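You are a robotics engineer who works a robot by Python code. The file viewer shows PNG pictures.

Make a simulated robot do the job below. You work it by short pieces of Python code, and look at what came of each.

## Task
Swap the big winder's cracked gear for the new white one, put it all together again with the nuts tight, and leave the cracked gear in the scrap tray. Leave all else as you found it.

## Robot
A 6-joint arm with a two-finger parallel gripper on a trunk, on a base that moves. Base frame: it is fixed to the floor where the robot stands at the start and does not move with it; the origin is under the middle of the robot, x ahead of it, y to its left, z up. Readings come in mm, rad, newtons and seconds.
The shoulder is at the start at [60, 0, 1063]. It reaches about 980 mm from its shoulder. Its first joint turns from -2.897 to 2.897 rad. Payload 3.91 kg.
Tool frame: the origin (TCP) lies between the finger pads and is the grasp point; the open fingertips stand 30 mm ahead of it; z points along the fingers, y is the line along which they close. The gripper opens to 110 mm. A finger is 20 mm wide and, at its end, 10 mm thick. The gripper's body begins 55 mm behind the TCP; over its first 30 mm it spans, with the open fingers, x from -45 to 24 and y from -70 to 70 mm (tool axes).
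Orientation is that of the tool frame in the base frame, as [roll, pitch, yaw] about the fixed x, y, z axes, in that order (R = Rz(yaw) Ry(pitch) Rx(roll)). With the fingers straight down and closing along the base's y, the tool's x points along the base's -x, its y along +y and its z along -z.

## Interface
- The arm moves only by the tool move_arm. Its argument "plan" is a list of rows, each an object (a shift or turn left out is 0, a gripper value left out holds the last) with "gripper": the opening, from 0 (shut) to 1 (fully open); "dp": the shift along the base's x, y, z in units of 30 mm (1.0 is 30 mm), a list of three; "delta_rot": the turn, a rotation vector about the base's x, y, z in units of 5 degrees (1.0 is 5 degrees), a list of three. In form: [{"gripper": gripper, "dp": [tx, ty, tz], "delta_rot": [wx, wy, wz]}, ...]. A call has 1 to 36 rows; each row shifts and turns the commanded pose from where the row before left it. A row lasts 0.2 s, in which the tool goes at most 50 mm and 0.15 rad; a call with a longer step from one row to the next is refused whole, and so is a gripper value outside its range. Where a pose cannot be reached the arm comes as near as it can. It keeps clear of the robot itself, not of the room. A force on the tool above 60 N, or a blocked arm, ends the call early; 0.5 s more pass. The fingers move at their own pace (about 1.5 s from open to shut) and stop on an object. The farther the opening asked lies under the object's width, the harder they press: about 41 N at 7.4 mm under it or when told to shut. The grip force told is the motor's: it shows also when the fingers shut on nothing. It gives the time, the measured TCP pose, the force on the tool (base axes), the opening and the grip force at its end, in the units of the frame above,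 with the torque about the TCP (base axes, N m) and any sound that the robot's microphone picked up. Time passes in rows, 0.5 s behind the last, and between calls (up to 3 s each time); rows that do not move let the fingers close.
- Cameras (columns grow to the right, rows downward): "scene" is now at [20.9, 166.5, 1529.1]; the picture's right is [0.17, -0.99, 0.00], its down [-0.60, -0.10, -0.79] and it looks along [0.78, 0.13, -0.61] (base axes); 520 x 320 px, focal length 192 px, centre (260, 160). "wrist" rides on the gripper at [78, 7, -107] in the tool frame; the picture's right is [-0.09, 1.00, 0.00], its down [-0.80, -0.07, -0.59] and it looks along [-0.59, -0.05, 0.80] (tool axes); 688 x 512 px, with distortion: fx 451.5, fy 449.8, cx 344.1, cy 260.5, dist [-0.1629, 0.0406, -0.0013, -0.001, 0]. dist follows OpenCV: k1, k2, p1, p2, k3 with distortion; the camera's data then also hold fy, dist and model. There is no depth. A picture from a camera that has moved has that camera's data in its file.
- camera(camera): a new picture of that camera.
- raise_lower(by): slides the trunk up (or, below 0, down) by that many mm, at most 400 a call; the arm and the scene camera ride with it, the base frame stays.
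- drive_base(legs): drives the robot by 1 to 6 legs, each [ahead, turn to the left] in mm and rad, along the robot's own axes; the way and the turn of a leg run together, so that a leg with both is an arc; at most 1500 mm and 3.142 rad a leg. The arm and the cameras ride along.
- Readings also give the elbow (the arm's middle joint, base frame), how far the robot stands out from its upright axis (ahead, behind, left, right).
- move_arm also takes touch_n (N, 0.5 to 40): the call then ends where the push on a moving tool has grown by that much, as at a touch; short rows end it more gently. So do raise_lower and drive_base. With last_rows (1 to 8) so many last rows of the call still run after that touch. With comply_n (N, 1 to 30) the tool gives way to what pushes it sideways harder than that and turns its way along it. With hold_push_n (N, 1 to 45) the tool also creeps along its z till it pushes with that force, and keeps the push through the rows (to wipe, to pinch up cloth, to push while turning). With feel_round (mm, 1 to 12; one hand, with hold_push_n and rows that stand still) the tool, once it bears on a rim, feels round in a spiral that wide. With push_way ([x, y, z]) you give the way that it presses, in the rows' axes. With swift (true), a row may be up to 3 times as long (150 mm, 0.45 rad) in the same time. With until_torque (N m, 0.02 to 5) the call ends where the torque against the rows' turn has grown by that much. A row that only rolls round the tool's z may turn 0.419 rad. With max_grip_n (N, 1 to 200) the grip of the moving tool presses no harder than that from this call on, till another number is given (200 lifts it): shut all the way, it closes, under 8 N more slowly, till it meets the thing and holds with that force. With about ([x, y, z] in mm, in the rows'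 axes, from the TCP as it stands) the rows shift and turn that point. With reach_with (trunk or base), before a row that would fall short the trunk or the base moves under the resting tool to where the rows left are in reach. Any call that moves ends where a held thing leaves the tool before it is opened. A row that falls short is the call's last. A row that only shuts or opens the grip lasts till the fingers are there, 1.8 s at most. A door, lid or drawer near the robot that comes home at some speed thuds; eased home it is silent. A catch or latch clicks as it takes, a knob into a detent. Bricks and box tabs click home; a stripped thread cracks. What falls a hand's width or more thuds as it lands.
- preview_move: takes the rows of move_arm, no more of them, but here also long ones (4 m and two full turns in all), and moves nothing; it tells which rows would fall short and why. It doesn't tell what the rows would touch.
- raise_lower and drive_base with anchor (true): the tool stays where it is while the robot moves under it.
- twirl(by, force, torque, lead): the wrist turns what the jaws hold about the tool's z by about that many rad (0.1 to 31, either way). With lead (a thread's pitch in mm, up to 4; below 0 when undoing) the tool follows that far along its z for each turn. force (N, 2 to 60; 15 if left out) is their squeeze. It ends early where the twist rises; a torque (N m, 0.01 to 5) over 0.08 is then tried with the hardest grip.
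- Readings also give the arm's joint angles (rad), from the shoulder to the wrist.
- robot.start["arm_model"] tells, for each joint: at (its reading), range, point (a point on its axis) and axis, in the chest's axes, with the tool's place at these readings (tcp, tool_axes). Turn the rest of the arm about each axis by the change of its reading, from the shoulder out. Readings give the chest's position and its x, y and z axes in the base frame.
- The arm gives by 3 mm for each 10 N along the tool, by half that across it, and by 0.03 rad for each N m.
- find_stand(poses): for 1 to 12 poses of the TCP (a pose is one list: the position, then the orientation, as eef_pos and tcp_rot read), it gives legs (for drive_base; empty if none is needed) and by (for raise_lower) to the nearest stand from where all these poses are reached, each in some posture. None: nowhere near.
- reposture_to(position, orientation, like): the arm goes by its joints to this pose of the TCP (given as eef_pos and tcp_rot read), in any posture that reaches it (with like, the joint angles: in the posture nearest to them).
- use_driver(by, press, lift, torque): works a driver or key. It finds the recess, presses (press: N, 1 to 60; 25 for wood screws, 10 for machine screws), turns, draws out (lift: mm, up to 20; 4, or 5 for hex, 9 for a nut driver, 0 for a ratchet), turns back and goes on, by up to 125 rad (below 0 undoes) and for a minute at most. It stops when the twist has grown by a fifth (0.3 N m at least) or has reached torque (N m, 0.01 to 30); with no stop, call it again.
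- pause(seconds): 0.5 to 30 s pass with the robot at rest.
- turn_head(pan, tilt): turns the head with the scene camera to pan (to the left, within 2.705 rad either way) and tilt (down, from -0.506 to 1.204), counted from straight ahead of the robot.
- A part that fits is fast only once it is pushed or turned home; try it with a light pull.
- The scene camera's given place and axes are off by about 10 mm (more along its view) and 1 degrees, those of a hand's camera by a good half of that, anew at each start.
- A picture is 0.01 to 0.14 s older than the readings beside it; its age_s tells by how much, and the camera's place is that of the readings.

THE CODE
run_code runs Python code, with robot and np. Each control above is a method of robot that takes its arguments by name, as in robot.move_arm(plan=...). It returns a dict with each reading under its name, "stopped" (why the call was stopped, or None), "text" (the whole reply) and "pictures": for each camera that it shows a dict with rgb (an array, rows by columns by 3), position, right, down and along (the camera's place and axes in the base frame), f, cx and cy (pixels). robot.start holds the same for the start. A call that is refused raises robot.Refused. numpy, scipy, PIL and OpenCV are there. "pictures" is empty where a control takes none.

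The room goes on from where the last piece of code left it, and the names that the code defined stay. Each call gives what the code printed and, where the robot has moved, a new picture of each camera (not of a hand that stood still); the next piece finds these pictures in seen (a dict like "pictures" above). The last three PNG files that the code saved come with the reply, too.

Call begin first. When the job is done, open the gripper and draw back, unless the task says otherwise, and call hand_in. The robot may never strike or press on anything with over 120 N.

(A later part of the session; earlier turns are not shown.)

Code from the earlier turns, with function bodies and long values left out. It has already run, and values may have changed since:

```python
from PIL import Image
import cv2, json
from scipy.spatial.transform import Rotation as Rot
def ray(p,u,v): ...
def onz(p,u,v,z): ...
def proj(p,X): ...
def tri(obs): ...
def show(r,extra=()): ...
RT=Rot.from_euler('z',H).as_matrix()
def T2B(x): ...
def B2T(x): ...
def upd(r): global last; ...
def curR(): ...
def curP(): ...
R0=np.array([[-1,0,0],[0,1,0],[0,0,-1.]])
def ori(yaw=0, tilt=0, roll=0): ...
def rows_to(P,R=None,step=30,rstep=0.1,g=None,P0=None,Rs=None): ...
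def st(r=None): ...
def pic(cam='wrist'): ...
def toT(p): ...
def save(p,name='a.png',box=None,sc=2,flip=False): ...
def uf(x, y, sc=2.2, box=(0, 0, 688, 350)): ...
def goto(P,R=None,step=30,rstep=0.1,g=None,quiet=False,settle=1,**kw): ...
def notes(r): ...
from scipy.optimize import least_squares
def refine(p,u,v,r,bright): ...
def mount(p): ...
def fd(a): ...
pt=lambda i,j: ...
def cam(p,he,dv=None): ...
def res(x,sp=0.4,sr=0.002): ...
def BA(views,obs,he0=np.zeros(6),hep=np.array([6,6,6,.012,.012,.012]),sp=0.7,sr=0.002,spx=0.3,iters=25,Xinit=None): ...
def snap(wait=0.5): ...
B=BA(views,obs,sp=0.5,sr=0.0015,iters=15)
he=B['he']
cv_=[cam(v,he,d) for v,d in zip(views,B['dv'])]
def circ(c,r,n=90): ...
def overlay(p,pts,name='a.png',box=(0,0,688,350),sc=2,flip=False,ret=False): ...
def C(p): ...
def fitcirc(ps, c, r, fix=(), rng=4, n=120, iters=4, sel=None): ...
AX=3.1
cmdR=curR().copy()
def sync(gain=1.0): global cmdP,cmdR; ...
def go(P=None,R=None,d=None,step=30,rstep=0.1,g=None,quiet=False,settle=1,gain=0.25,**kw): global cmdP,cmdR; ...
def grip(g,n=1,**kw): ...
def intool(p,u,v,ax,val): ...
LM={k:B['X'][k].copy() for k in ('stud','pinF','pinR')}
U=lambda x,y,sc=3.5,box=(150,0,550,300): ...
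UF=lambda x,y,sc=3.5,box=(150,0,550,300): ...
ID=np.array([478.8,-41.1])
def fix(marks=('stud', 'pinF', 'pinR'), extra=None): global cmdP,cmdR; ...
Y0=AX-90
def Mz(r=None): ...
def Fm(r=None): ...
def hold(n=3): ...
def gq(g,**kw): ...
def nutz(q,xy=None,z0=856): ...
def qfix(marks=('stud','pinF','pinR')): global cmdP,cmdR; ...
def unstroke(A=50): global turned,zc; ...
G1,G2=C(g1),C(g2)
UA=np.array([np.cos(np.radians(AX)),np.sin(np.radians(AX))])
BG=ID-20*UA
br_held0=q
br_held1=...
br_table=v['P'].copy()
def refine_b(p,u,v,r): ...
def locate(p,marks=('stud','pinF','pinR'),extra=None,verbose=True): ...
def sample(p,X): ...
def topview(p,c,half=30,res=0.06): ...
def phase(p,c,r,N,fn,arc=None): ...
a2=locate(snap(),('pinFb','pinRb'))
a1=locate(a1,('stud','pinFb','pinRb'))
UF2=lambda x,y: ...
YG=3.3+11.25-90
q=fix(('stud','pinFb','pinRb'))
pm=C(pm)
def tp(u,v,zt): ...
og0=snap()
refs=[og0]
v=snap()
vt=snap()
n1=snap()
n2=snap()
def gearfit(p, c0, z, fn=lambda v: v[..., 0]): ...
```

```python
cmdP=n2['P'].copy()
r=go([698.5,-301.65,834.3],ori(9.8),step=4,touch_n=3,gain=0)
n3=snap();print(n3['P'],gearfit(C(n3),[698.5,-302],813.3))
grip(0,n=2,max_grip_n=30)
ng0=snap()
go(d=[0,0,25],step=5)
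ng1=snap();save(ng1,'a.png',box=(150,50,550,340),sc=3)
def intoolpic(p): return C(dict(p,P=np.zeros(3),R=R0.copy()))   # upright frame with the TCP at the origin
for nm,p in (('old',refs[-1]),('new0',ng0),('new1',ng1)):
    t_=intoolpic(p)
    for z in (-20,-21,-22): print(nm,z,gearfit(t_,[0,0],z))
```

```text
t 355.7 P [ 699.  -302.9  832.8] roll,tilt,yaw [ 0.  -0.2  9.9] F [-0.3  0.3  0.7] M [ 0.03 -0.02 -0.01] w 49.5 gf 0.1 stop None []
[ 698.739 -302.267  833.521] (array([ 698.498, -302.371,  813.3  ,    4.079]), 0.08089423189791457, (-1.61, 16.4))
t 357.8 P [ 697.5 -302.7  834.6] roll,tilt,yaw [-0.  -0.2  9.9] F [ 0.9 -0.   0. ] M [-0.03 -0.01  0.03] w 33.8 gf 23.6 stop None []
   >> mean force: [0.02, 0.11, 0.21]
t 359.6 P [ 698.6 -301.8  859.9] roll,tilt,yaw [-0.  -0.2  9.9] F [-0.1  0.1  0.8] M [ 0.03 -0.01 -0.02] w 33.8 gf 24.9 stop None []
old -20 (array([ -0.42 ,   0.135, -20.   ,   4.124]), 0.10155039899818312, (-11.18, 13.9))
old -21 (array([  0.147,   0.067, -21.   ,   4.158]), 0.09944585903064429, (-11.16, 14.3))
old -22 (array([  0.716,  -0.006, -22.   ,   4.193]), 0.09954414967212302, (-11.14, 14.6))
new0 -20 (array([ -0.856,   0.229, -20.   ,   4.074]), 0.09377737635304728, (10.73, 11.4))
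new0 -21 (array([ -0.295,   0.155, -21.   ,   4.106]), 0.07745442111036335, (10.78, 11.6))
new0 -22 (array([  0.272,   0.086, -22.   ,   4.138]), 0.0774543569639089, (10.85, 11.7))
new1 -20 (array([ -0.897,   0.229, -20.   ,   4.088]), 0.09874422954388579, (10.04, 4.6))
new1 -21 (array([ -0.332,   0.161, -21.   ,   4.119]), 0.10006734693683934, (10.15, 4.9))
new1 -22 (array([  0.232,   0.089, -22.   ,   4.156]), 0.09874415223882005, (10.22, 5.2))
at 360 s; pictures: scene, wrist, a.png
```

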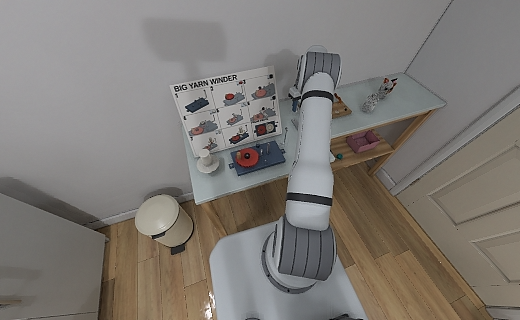

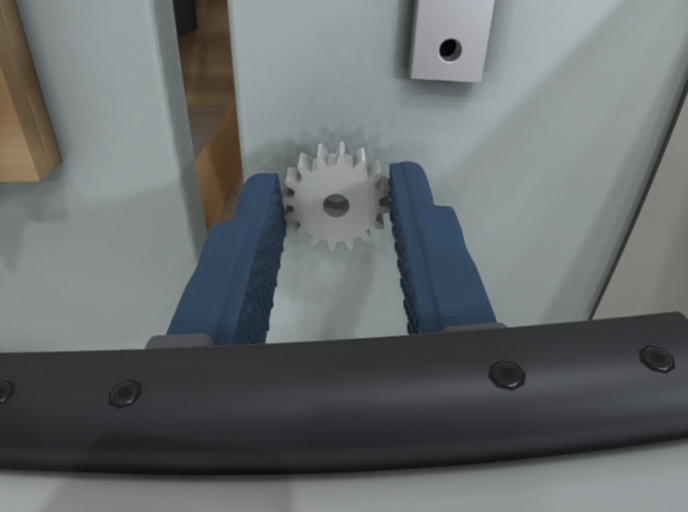

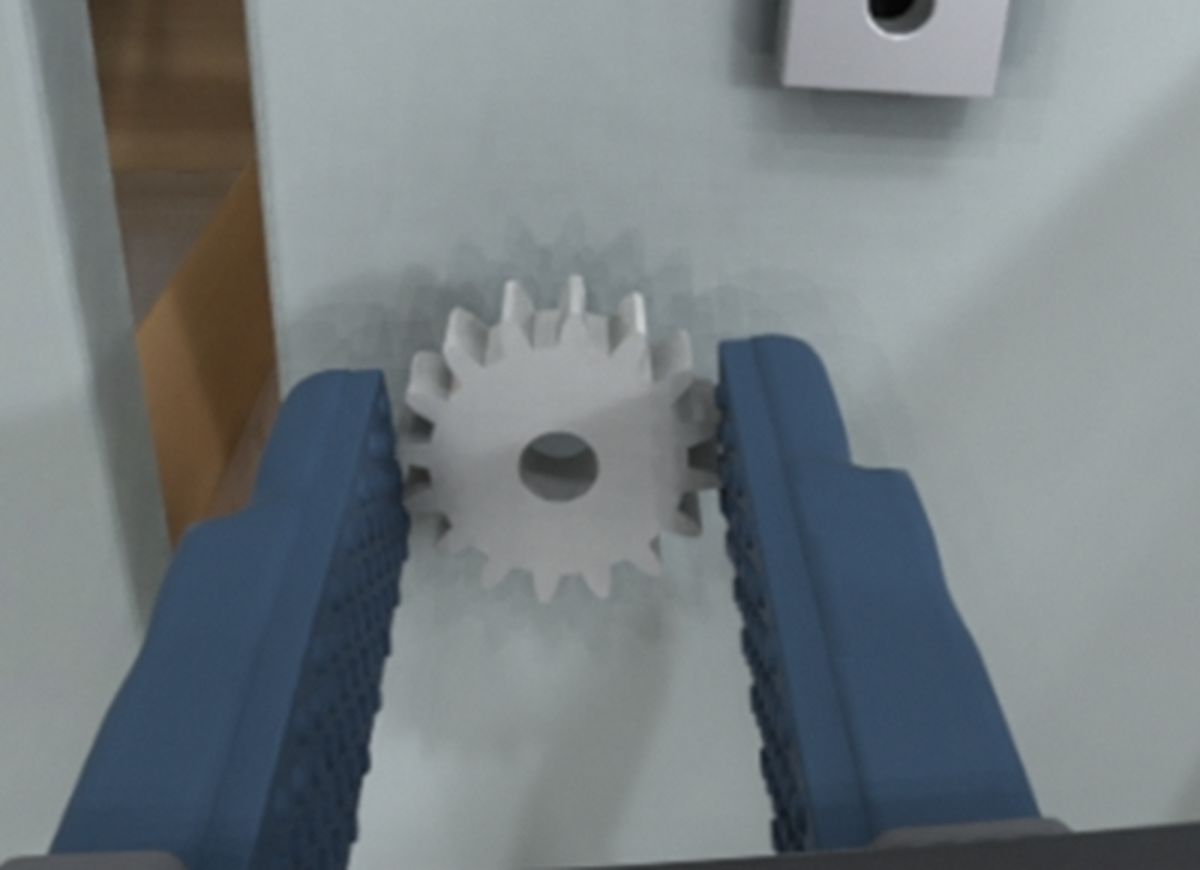

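```python
def gray(p): return cv2.cvtColor(p['rgb'],cv2.COLOR_RGB2GRAY)
def relfix(ref,p,X,verbose=True,win=15):
    # ref: calibrated picture with pose; X: 3D points seen in it. returns tool pose of p in the same terms
    q=C(p);a=proj(ref,X).astype(np.float32);b=proj(q,X).astype(np.float32)
    ok=(a>8).all(1)&(b>8).all(1)&(a[:,0]<680)&(b[:,0]<680)
    X=X[ok];a=a[ok];b=b[ok]
    g0=ref['rgb'][...,0].astype(float);g1=p['rgb'][...,0].astype(float)
    B_=[];K=[]
    for i in range(len(X)):
        t=cv2.getRectSubPix(g0.astype(np.float32),(win,win),tuple(map(float,a[i])))
        s_=cv2.getRectSubPix(g1.astype(np.float32),(win+14,win+14),tuple(map(float,b[i])))
        m=cv2.matchTemplate(s_,t,cv2.TM_CCOEFF_NORMED);j,k=np.unravel_index(m.argmax(),m.shape)
        if 0<j<14 and 0<k<14 and m.max()>0.85:
            dx=0.5*(m[j,k-1]-m[j,k+1])/(m[j,k-1]-2*m[j,k]+m[j,k+1]);dy=0.5*(m[j-1,k]-m[j+1,k])/(m[j-1,k]-2*m[j,k]+m[j+1,k])
            B_.append(b[i]+[k-7+dx,j-7+dy]);K.append(i)
    B_=np.array(B_);X=X[K]
    f=lambda dv:np.r_[((proj(cam(p,he,dv),X)-B_)/0.25).ravel(),dv[:3]/1.0,dv[3:]/0.0015]
    so=least_squares(f,np.zeros(6),x_scale=[1,1,1,.002,.002,.002],loss='soft_l1',f_scale=2);dv=so.x
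    if verbose: print('relfix n',len(X),'dv',(dv*[1,1,1,1000,1000,1000]).round(2),'rms px',round(float(np.sqrt((so.fun[:-6]**2).mean())*.25),2))
    q=cam(p,he,dv);q['Pt']=p['P']+dv[:3];q['Rt']=Rot.from_rotvec(dv[3:]).as_matrix()@p['R'];return q
WC=LM['stud'][:2]
tw=np.radians(-90+0.1+7.5*np.arange(-7,8))
XW=np.r_[np.c_[WC[0]+48.5*np.cos(tw),WC[1]+48.5*np.sin(tw),np.full(len(tw),834.5)],[LM['pinF'],LM['pinR']]]
RC=C(refs[-2]);RC['Pt']=refs[-2]['P']
for rf in refs:
    q=relfix(RC,rf,XW);print(rf['P'].round(2),q['Pt'].round(2),Rot.from_matrix(q['Rt']@R0.T).as_euler('xyz',degrees=True))
go([698.5,-302,960]); go([560,-272,975],ori(AX)); go([*ID,975],ori(YG),rstep=0.12)
go([*ID,930]);go([*ID,898],ori(YG),step=10)
q=relfix(RC,snap(),XW);print(q['Pt'],Rot.from_matrix(q['Rt']@R0.T).as_euler('xyz',degrees=True));save(q,'a.png',box=(150,50,550,340),sc=3)
```

```text
relfix n 14 dv [ 0.16 -0.38 -1.17 -1.67  1.15  0.07] rms px 0.53
[478.4  -40.42 857.23] [478.55 -40.8  856.06] [  0.118  -0.018 -75.374]
relfix n 17 dv [-0.15 -0.18 -0.99 -1.88  0.07  0.6 ] rms px 0.68
[478.7  -40.51 863.18] [478.55 -40.7  862.19] [  0.175  -0.046 -75.344]
relfix n 17 dv [-0.33 -1.12  0.25 -0.8   0.38  0.77] rms px 0.31
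[479.18 -39.71 869.93] [478.85 -40.82 870.18] [  0.173   0.018 -75.334]
relfix n 17 dv [-0.   -0.   -0.02  0.02  0.05 -0.05] rms px 0.02
[478.52 -41.49 879.98] [478.51 -41.49 879.96] [  0.203   0.059 -75.381]
relfix n 17 dv [-0.25 -0.61 -0.4   0.08  0.23  1.8 ] rms px 0.21
[478.8  -40.03 889.78] [478.54 -40.63 889.37] [  0.194   0.065 -75.275]
t 361.6 P [ 698.9 -301.8  960.6] roll,tilt,yaw [-0.  -0.2  9.9] F [0.2 0.6 0.6] M [-0.02 -0.02  0.02] w 33.8 gf 24.3 stop None []
t 363.2 P [ 559.7 -273.4  976.1] roll,tilt,yaw [0.2 0.2 3.3] F [0.4 0.6 0. ] M [-0.01  0.02  0.02] w 33.8 gf 23.5 stop None []
t 366.0 P [478.2 -41.3 974.6] roll,tilt,yaw [ -0.1   0.4 -75.7] F [-0.8 -0.2 -0.2] M [-0.01  0.01  0.  ] w 33.8 gf 24.8 stop None []
t 367.1 P [478.  -43.9 930.8] roll,tilt,yaw [ -0.1   0.3 -75.6] F [ 0.   0.  -0.8] M [-0.02 -0.02 -0.01] w 33.8 gf 24.6 stop None []
t 368.3 P [478.  -42.  897.3] roll,tilt,yaw [ -0.1   0.3 -75.6] F [ 0.2 -0.3  0.1] M [-0.05  0.02  0.  ] w 33.8 gf 24.4 stop None []
relfix n 17 dv [-0.41 -1.47 -0.54 -0.03  0.53  3.59] rms px 0.2
[478.01  -42.829 896.891] [ -0.121  -0.281 -75.401]
at 369 s; pictures: scene, wrist, a.png
```

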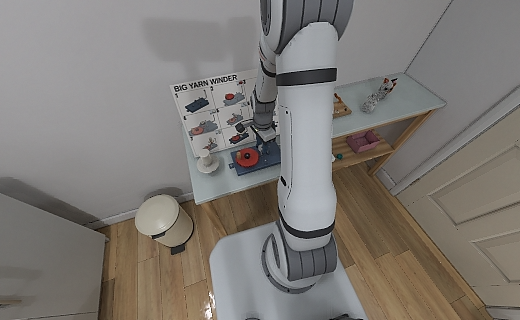

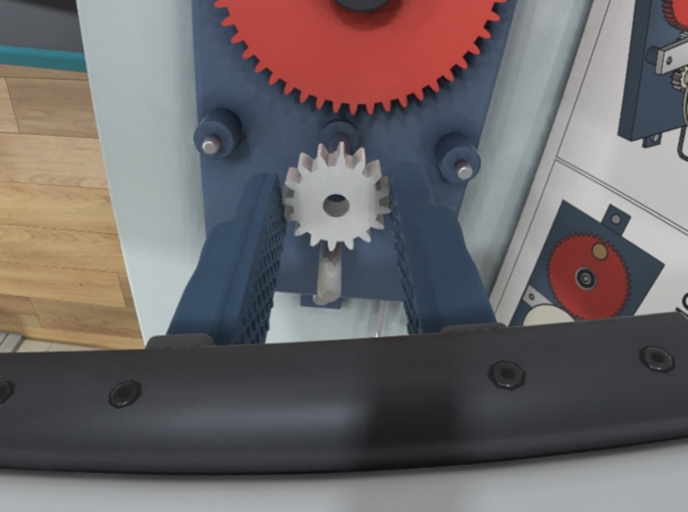

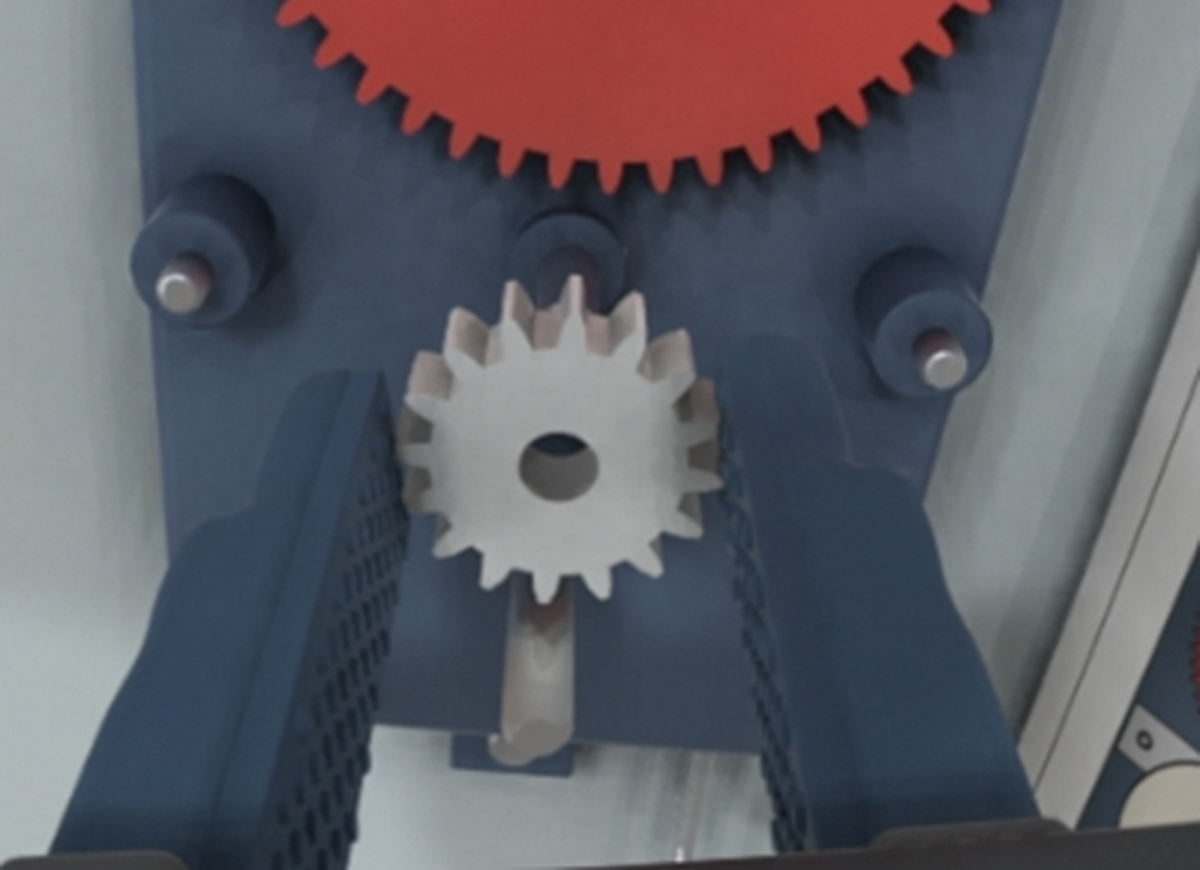

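```python
def setq(q):
    global cmdP,cmdR
    cmdP=q['Pt'].copy();cmdR=RT@q['Rt']
def eul(q): return Rot.from_matrix(q['Rt']@R0.T).as_euler('xyz',degrees=True).round(2)
GT=np.array([478.6,-41.05]);RG=ori(-75.35)
setq(q)
for i in range(3):
    go([*GT,893],RG,gain=0,quiet=True)
    q=relfix(RC,snap(),XW);print(q['Pt'],eul(q));setq(q)
    if np.linalg.norm(q['Pt'][:2]-GT)<0.3: break
r=go([*GT,878],RG,gain=0,step=0.8,touch_n=4)
q=relfix(RC,snap(),XW);print(q['Pt'],eul(q),Fm());save(q,'a.png',box=(150,50,550,340),sc=3)
```

```text
relfix n 17 dv [-0.77 -1.14 -1.25  0.34  0.03  0.62] rms px 0.27
[478.944 -40.59  893.46 ] [  0.27   0.25 -75.46]
relfix n 17 dv [ 0.22 -0.85 -0.68  0.15  0.06 -0.37] rms px 0.21
[478.404 -41.184 892.178] [  0.09  -0.05 -75.23]
t 375.2 P [479.2 -39.9 879.2] roll,tilt,yaw [  0.1   0.1 -75.2] F [-0.8  0.2  0.2] M [-0.02  0.02  0.  ] w 33.8 gf 24.0 stop None []
relfix n 17 dv [-1.09 -1.04 -0.57 -0.39  0.95  1.8 ] rms px 0.25
[478.863 -40.603 879.039] [  0.03  -0.07 -75.1 ] [-0.307  0.239 -0.18 ]
at 376 s; pictures: scene, wrist, a.png
```

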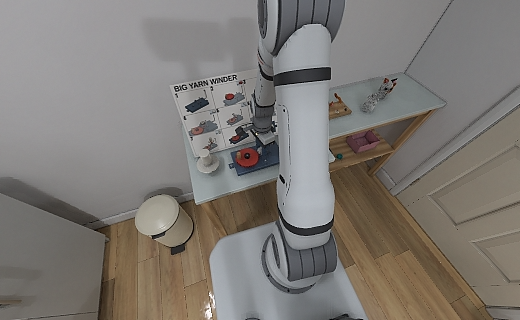

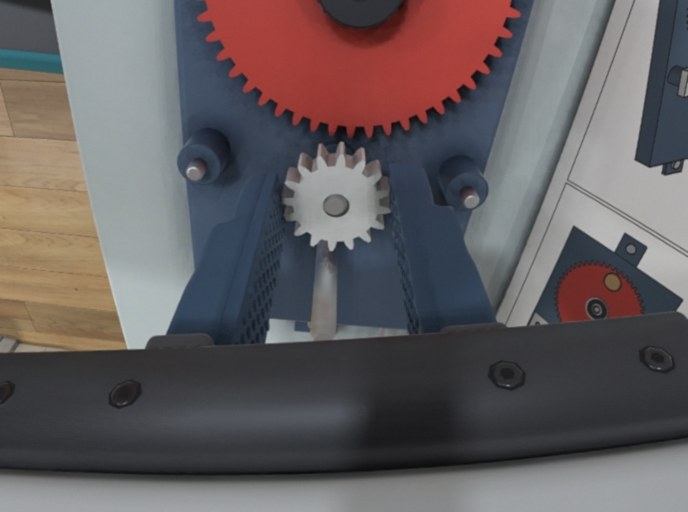

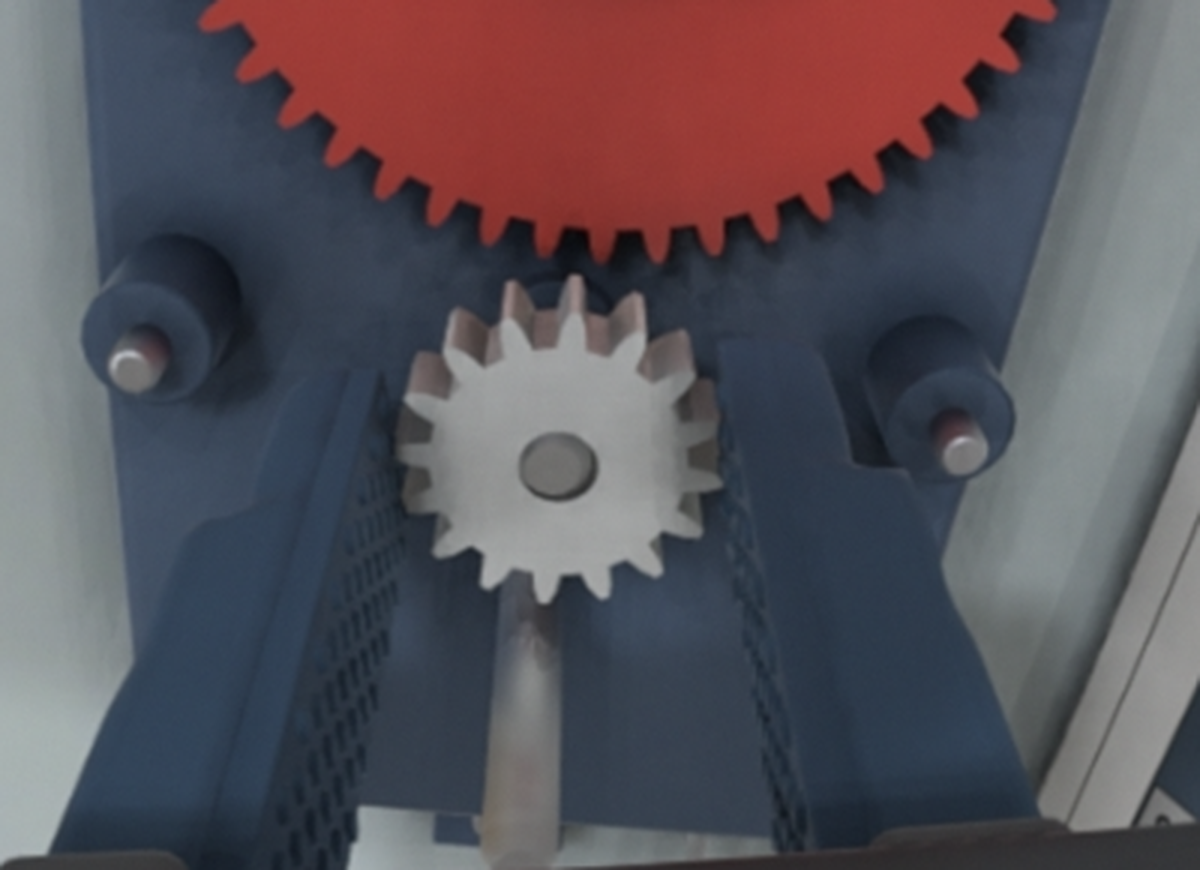

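```python
setq(q)
r=go([478.65,-40.8,852],RG,gain=0,step=0.8,touch_n=4)
q=relfix(C(og0)|{'Pt':og0['P']},snap(),XW);print(q['Pt'],og0['P'],eul(q),Fm());save(q,'a.png',box=(150,50,550,340),sc=3)
```

```text
t 382.2 P [479.3 -39.3 858.6] roll,tilt,yaw [ -0.1   0.1 -75.7] F [-0.1  0.2  1.1] M [ 0.01  0.03 -0.02] w 33.8 gf 24.6 stop stopped in row 30: the force on the tool changed by as much as was asked; the commanded pose now lies on the row's line, as far along as the tool got []
   >> stopped in row 30: the force on the tool changed by as much as was asked; the commanded pose now lies on the row's line, as far along as the tool got
relfix n 17 dv [ 0.03 -0.23  0.33 -0.29 -0.35  0.2 ] rms px 0.09
[478.725 -40.072 858.641] [478.397 -40.42  857.228] [ -0.13  -0.14 -75.71] [-0.238  0.225  0.76 ]
at 383 s; pictures: scene, wrist, a.png
```

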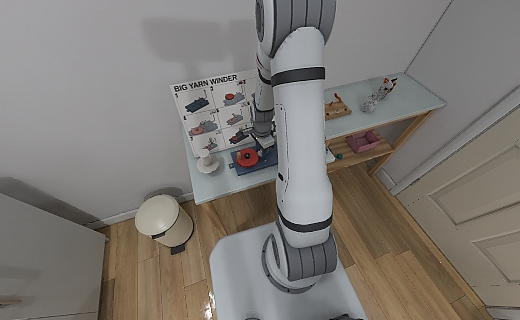

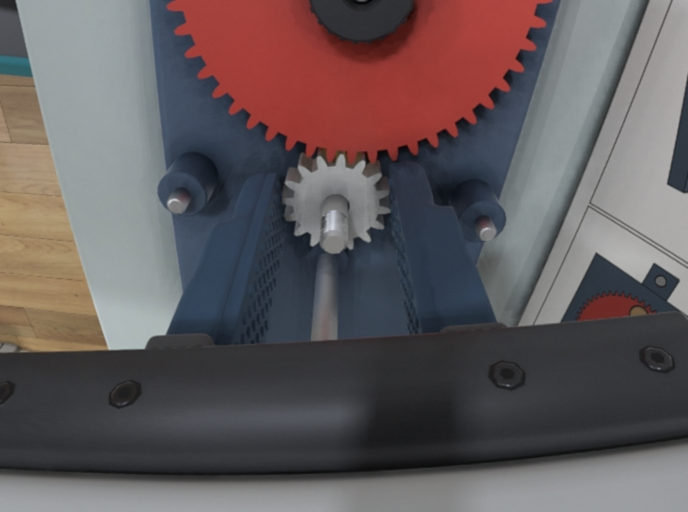

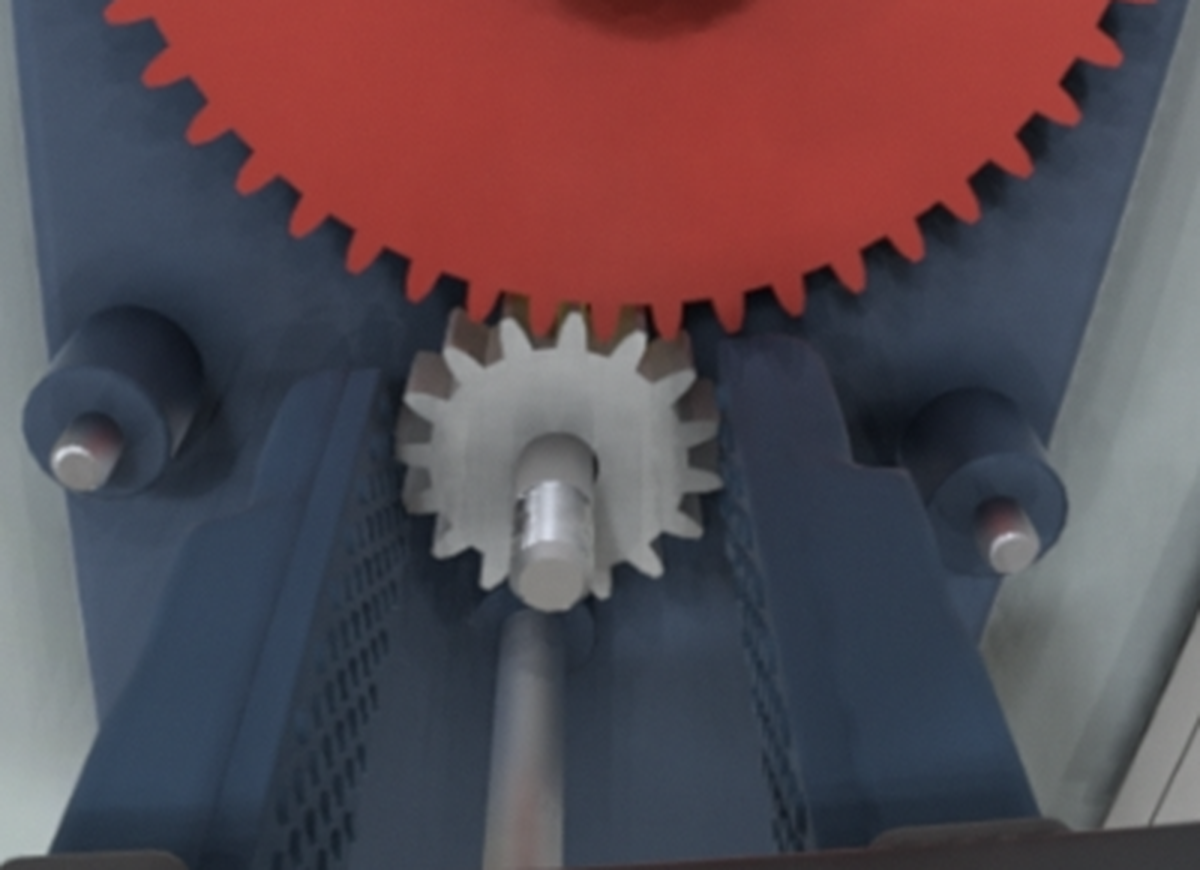

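```python
setq(q)
r=go(d=[-0.2,0,-2.5],gain=0,step=0.5,touch_n=8)
q=relfix(C(og0)|{'Pt':og0['P']},snap(),XW);print(q['Pt'],Fm())
gq(0.41);sync()
go([*ID,880],step=5)
go([ID[0],ID[1]+10,925],ori(Y0))
b2=snap()
go([ID[0]+5,ID[1],925],ori(AX),rstep=0.15,g=0.6)
b1=locate(snap(),('stud',))
b2=relfix(a2,b2,XW)
for z in (833,834,835,836,837):
    print(z,[phase(p,[*ID,z],16,16,lambda v:v[:,0]) for p in (a1,b1,a2,b2)])
Image.fromarray(np.vstack([np.hstack([topview(p,[*ID,835],half=25,res=0.1) for p in ps_]) for ps_ in ((a1,a2),(b1,b2))])).save('a.png')
```

```text
t 384.1 P [479.2 -39.4 858.6] roll,tilt,yaw [  0.1  -0.1 -75.7] F [0.5 2.6 5.9] M [ 0.07  0.04 -0.02] w 33.8 gf 24.2 stop None []
relfix n 17 dv [-0.81 -0.33  0.63  0.32  0.79  2.8 ] rms px 0.18
[478.625 -40.311 858.677] [-0.065  2.568  5.72 ]
t 386.9 P [478.3 -42.1 877.1] roll,tilt,yaw [  0.    0.1 -75.6] F [ 0.2  0.5 -0.1] M [0.02 0.01 0.01] w 44.7 gf 0.1 stop None []
t 387.8 P [477.4 -30.8 925. ] roll,tilt,yaw [ -0.    0.1 -86.7] F [ 0.2 -0.7  0. ] M [-0.01  0.04 -0.03] w 44.7 gf 0.1 stop None []
t 391.1 P [483.5 -41.8 922.3] roll,tilt,yaw [ 0.1 -0.1  2.9] F [-0.1  0.1 -0.2] M [ 0.01 -0.01  0.02] w 65.4 gf 0.1 stop None []
locate n 1 dv [-0.25 -0.36 -0.21 -0.19  0.08  0.09] res px [-0.05 -0.04] 
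relfix n 17 dv [ 1.06 -1.67 -0.68 -0.67 -0.84 -2.08] rms px 0.19
833 [(3.42, 23.1), (3.24, 26.5), (9.95, 2.0), (-9.02, 7.5)]
834 [(3.34, 24.2), (3.19, 29.1), (4.15, 7.0), (8.64, 2.0)]
835 [(3.25, 23.9), (3.14, 29.9), (3.7, 13.2), (3.98, 8.4)]
836 [(3.16, 22.2), (3.1, 28.9), (3.59, 17.7), (3.66, 14.9)]
837 [(3.04, 19.2), (3.04, 26.0), (3.57, 20.0), (3.58, 18.8)]
at 392 s; pictures: scene, wrist, a.png
```

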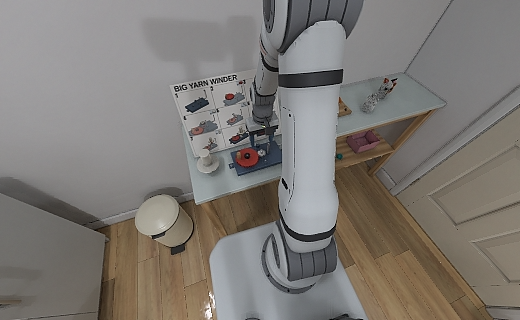

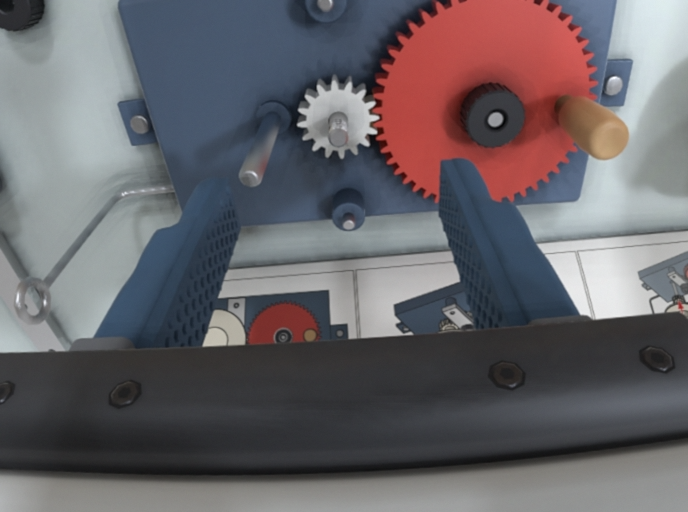

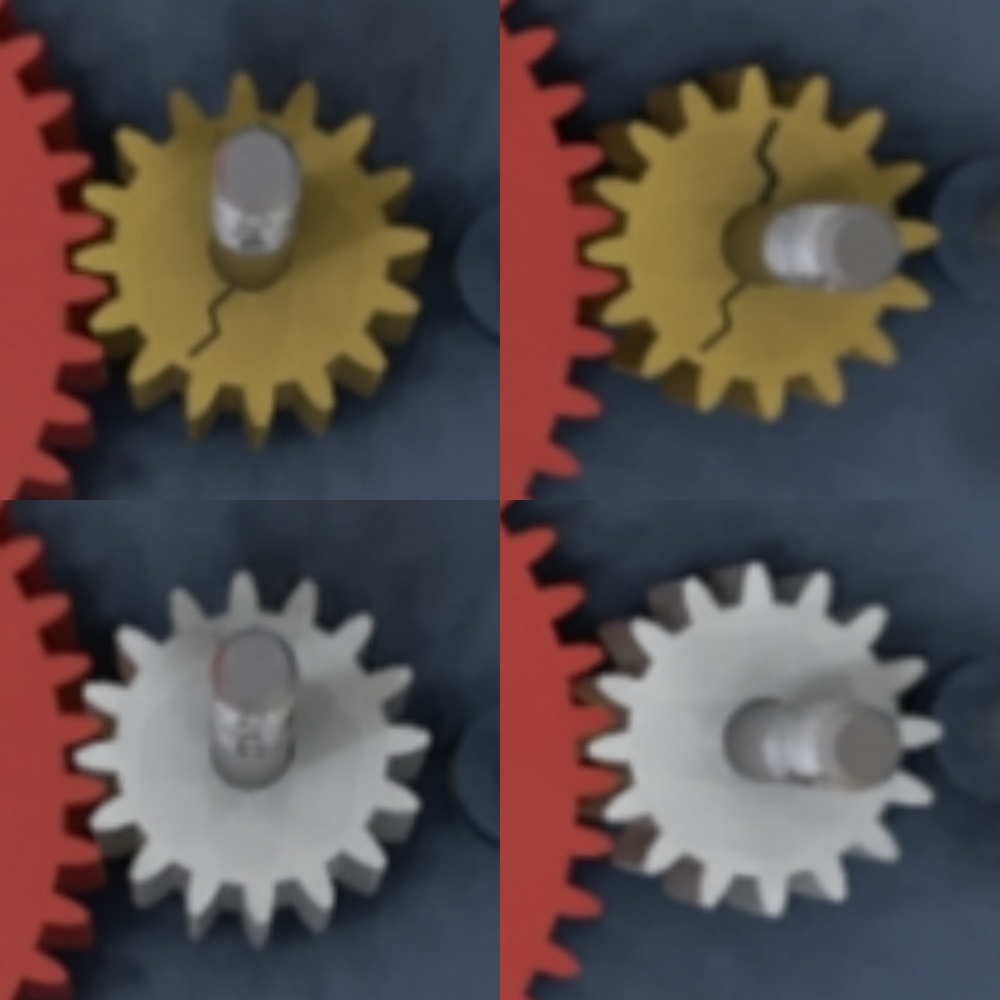

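```python
go([480,-60,975],g=0.36);go([584.6,-272.6,975]);go([584.6,-272.6,860],step=20)
def holes(p,z,cF,cC):
    a=fitcirc([p],[*cF,z],3.6,fix=(2,),rng=6,iters=5,n=60);b=fitcirc([p],[*cC,z],4.3,fix=(2,),rng=6,iters=5,n=60)
    d=b[0][:2]-a[0][:2]
    return a[0],b[0],np.linalg.norm(d),np.degrees(np.arctan2(d[1],d[0])),a[2],b[2]
print('held ref',holes(intoolpic(br_held1),-24.8,[-27.6,0],[20.5,0]))
v=snap();bc=br_table[:2]+20.5*UA
hh=holes(C(v),807.3,bc-48*UA,bc);print(v['P'],hh)
overlay(C(v),[circ(hh[0][:3],hh[0][3],30),circ(hh[1][:3],hh[1][3],30)],box=(200,30,500,300),sc=4)
```

```text
t 392.8 P [479.7 -60.9 975.7] roll,tilt,yaw [0.  0.2 2.9] F [ 0.2 -0.2 -0.2] M [0.01 0.01 0.02] w 39.3 gf 0.0 stop None []
t 395.1 P [ 584.2 -271.3  974.2] roll,tilt,yaw [-0.2 -0.2  2.9] F [-0.5  0.  -0.6] M [-0.   -0.01  0.02] w 39.3 gf 0.1 stop None []
t 396.8 P [ 584.2 -272.   859.4] roll,tilt,yaw [-0.2 -0.1  2.9] F [-0.1  0.2  0.2] M [ 0.02 -0.01  0.  ] w 39.3 gf 0.1 stop None []
held ref (array([-27.362,  -0.009, -24.8  ,   3.687]), array([ 21.141,  -0.099, -24.8  ,   4.656]), np.float64(48.502422065183545), np.float64(-0.10633713952137334), 0.13397923737114306, 0.08995078928124757)
[ 585.354 -272.421  859.013] (array([ 558.168, -273.253,  807.3  ,    3.612]), array([ 606.517, -270.733,  807.3  ,    4.625]), np.float64(48.4148610846304), np.float64(2.983036946841284), 0.10708249046432317, 0.10701850283534863)
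at 397 s; pictures: scene, wrist, a.png
```

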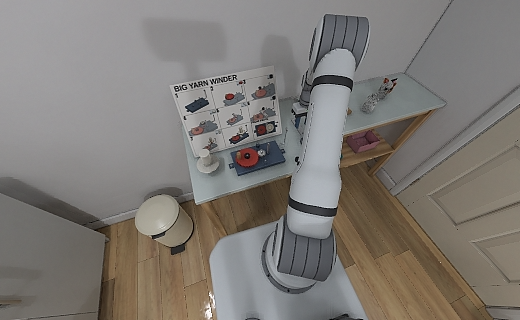

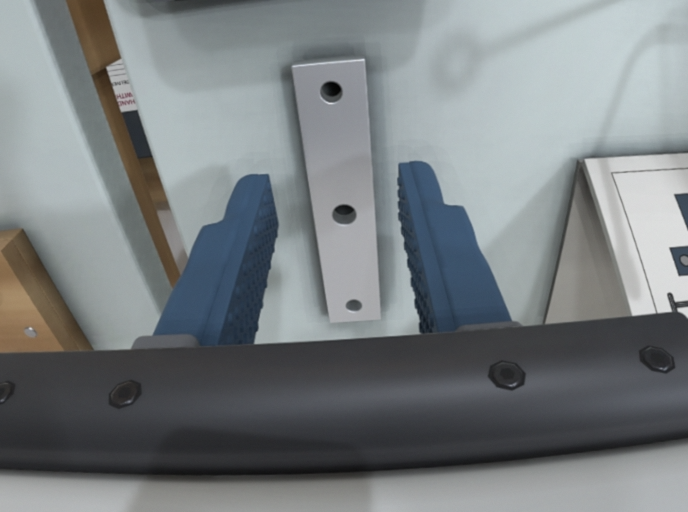

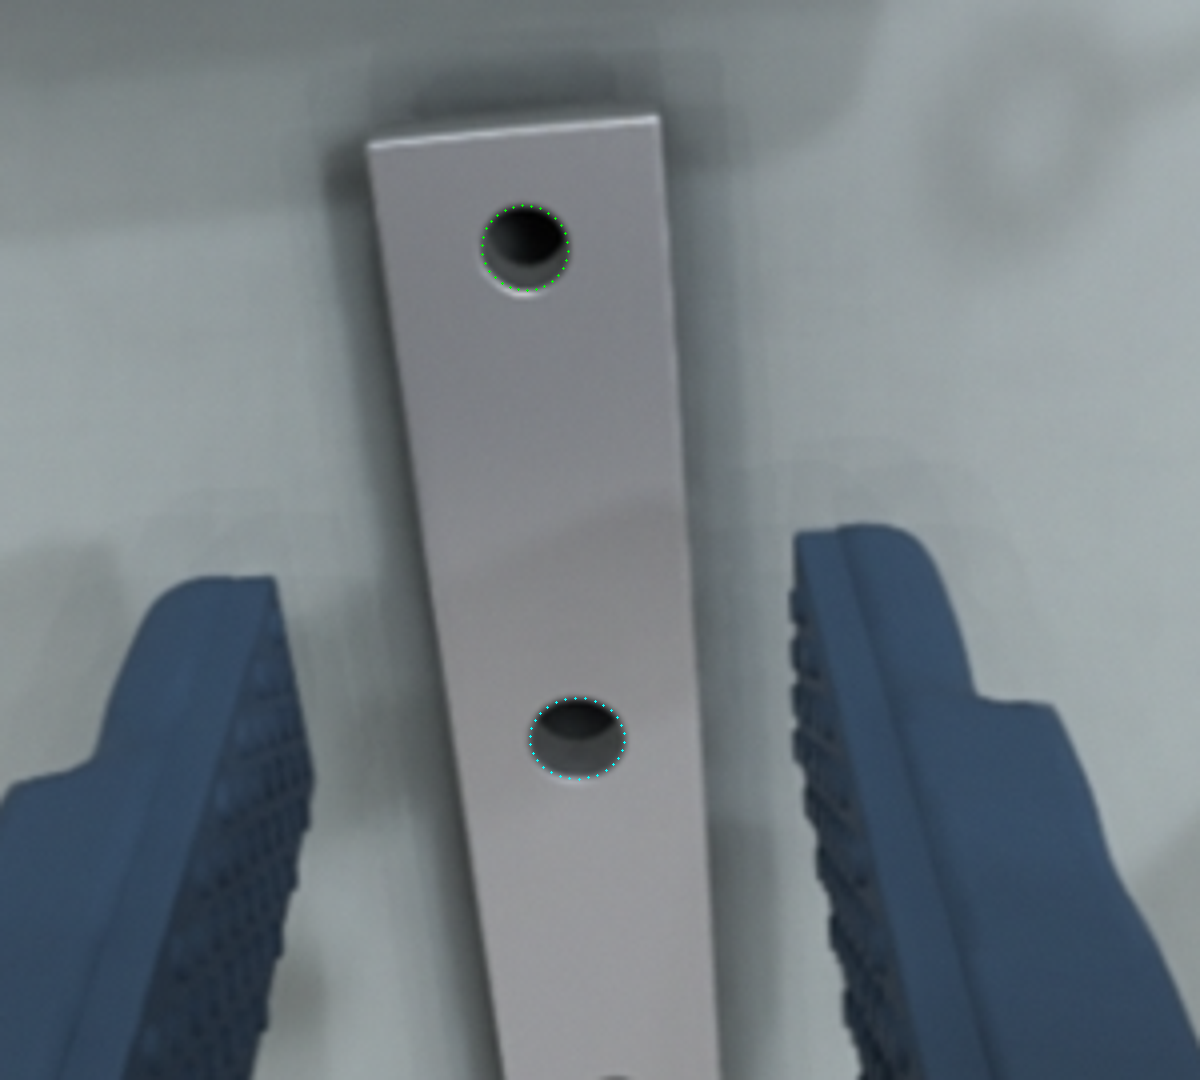

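```python
cmdP=v['P'].copy();cmdR=RT@v['R']
r=go([585.4,-271.8,832.2],ori(3.05),step=3,touch_n=3,gain=0)
v=snap();print(v['P'],holes(intoolpic(v),-24.8,[-27.6,0],[20.5,0]))
grip(0,n=2,max_grip_n=200)
go(d=[0,0,20],step=4)
br2=snap();print('held now',holes(intoolpic(br2),-24.8,[-27.6,0],[20.5,0]))
Image.fromarray(np.hstack([br_held1['rgb'][40:345,230:450],br2['rgb'][40:345,230:450]])).resize((1320,915),Image.LANCZOS).save('a.png')
```

```text
t 399.4 P [ 585.  -270.8  831.3] roll,tilt,yaw [-0.2 -0.1  2.9] F [ 0.6  0.7 -0.1] M [-0.01  0.01  0.  ] w 39.3 gf 0.1 stop None []
[ 584.622 -271.165  831.463] (array([-27.214,  -0.5  , -24.8  ,   3.631]), array([ 21.38 ,  -0.417, -24.8  ,   4.632]), np.float64(48.59351423199676), np.float64(0.09846019045416804), 0.1173272437138253, 0.10472034296398727)
t 401.1 P [ 585.  -270.9  831.3] roll,tilt,yaw [0.3 0.1 2.9] F [-0.4 -0.5  0.9] M [ 0.02  0.01 -0.02] w 22.9 gf 41.2 stop None []
   >> mean force: [0.28, -0.01, 0.18]
t 402.5 P [ 585.  -271.8  852.4] roll,tilt,yaw [0.3 0.1 2.9] F [ 0.3 -0.6 -1.6] M [ 0.01  0.07 -0.02] w 22.9 gf 41.2 stop None []
held now (array([-27.379,   0.104, -24.8  ,   3.738]), array([ 21.316,  -0.127, -24.8  ,   4.618]), np.float64(48.695376916321095), np.float64(-0.2726982497191866), 0.11619175773181518, 0.19930854299043954)
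at 403 s; pictures: scene, wrist, a.png
```

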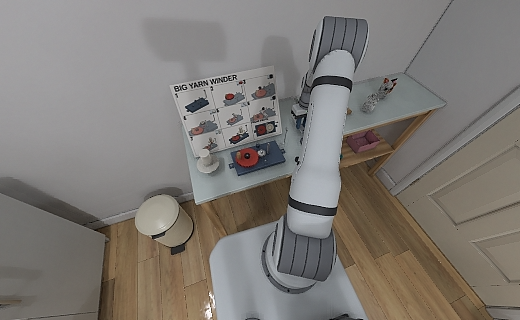

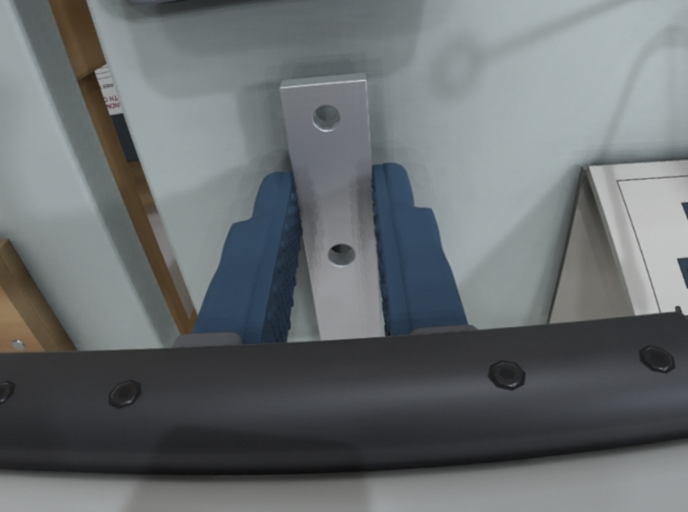

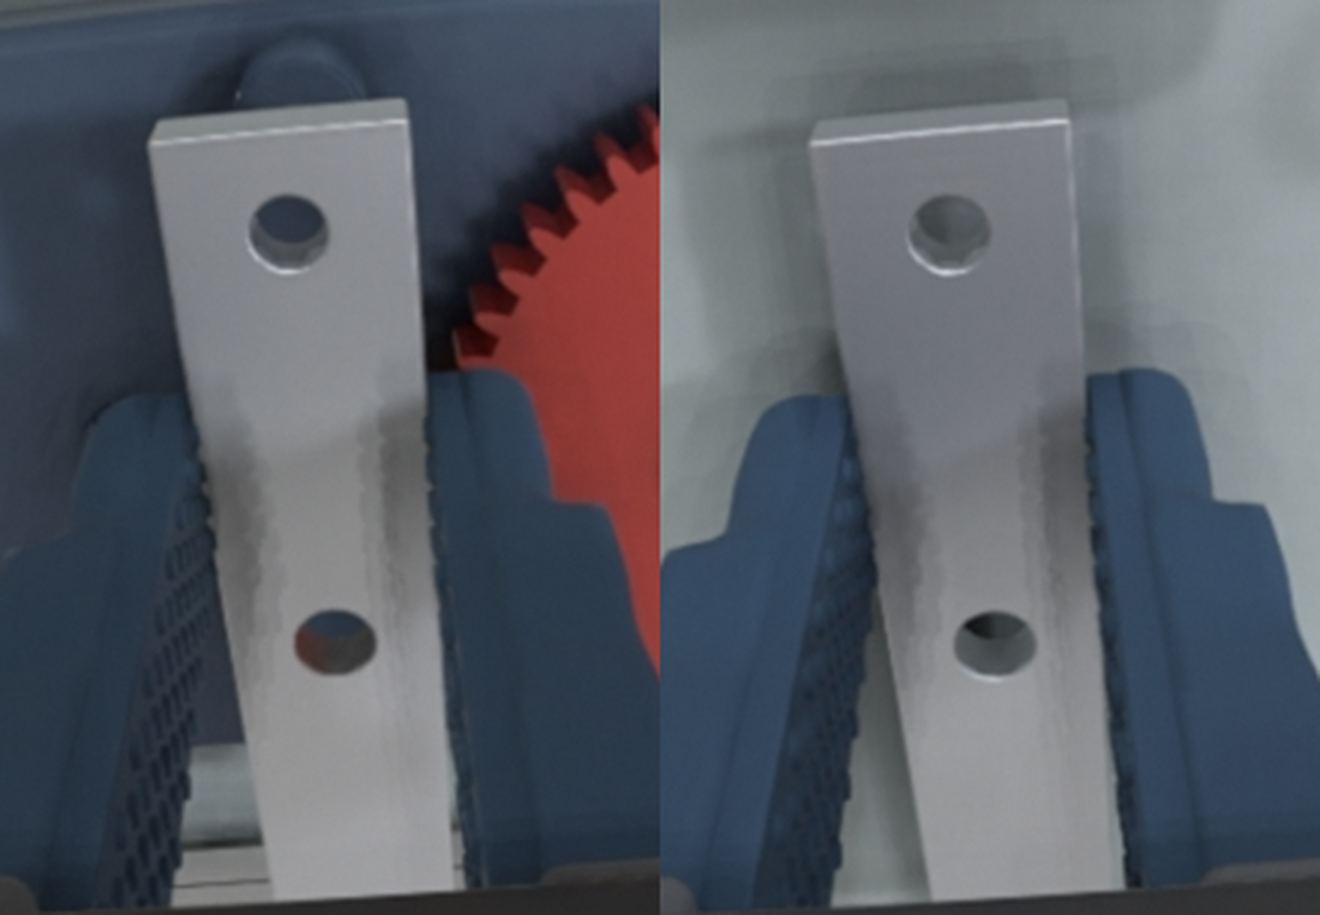

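```python
LM['ls']=B['X']['ls']; 
LM['rs']=tri([(cv_[14],330,88),(cv_[15],289,99),(cv_[2],163,54)])[0];print(LM['rs'])
tw=np.radians(np.arange(-150,110,15)+0.1); tw=np.radians(np.r_[np.arange(97.5,230,15),np.arange(-15,30,15)]+0.1)
XB=np.r_[np.c_[WC[0]+48.5*np.cos(tw),WC[1]+48.5*np.sin(tw),np.full(len(tw),834.5)],[LM['stud'],LM['ls'],LM['rs']]]
RB=locate(br_held1,('stud',));print(RB['Pt'],eul(RB))
q0=relfix(RB,br_held0,XB);print('seated ref',q0['Pt'],eul(q0))
go([585,-272,975]);go([480,-272,975]);go([*BG,975]);go([*BG,925]);go([*BG,897],ori(AX),step=10)
BT=(q0['Pt'][:2]+RB['Pt'][:2])/2-0.15*UA
for i in range(4):
    q=relfix(RB,snap(),XB);print(q['Pt'],eul(q));setq(q)
    if i and np.linalg.norm(q['Pt'][:2]-BT)<0.3: break
    go([*BT,892],ori(AX),gain=0,quiet=True)
save(q,'a.png',box=(150,0,550,340),sc=3,flip=True)
```

```text
[ 485.693 -143.579  803.392]
locate n 1 dv [-0.25 -0.04 -0.16 -0.06  0.07  0.07] res px [-0.01 -0.04] 
[458.988 -42.498 896.235] [-0.04  0.06  3.12]
relfix n 12 dv [-0.32 -0.32 -0.58  0.28 -0.47  0.22] rms px 0.92
seated ref [458.838 -41.861 868.16 ] [-0.02  0.03  3.13]
t 404.6 P [ 584.1 -273.5  974.8] roll,tilt,yaw [0.3 0.1 2.9] F [ 0.6 -0.7 -0.6] M [ 0.01  0.03 -0.01] w 22.9 gf 41.1 stop None []
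t 406.0 P [ 479.  -272.7  974.7] roll,tilt,yaw [0.3 0.1 2.9] F [ 0.  -0.2 -0.7] M [-0.02  0.02  0.02] w 22.9 gf 41.0 stop None []
t 408.1 P [458.4 -41.4 976.4] roll,tilt,yaw [0.3 0.1 2.9] F [-0.2 -0.1 -0.2] M [0.02 0.   0.02] w 22.9 gf 40.9 stop None []
t 409.0 P [457.7 -43.4 924.9] roll,tilt,yaw [0.3 0.2 2.9] F [ 0.4  0.5 -0.6] M [ 0.01  0.02 -0.02] w 22.9 gf 41.0 stop None []
t 410.0 P [459.5 -42.3 897.4] roll,tilt,yaw [-0.1 -0.2  3.5] F [ 0.1 -0.1  0. ] M [ 0.01  0.02 -0.01] w 22.9 gf 41.1 stop None []
relfix n 15 dv [-1.28 -0.44  0.47 -0.72 -0.24 -0.37] rms px 0.2
[458.317 -42.733 897.151] [-0.19  0.22  3.44]
relfix n 15 dv [-0.52 -0.09 -0.39 -0.43 -0.61  1.47] rms px 0.27
[459.4   -42.337 891.796] [0.29 0.08 2.97]
relfix n 15 dv [-0.09 -0.61  1.11 -0.98  0.28 -0.57] rms px 0.27
[458.55  -41.752 891.917] [-0.38 -0.21  2.97]
relfix n 15 dv [ 0.1  -0.23  0.14  0.39 -0.67  1.68] rms px 0.46
[459.064 -42.121 892.338] [0.28 0.13 3.44]
at 415 s; pictures: scene, wrist, a.png
```

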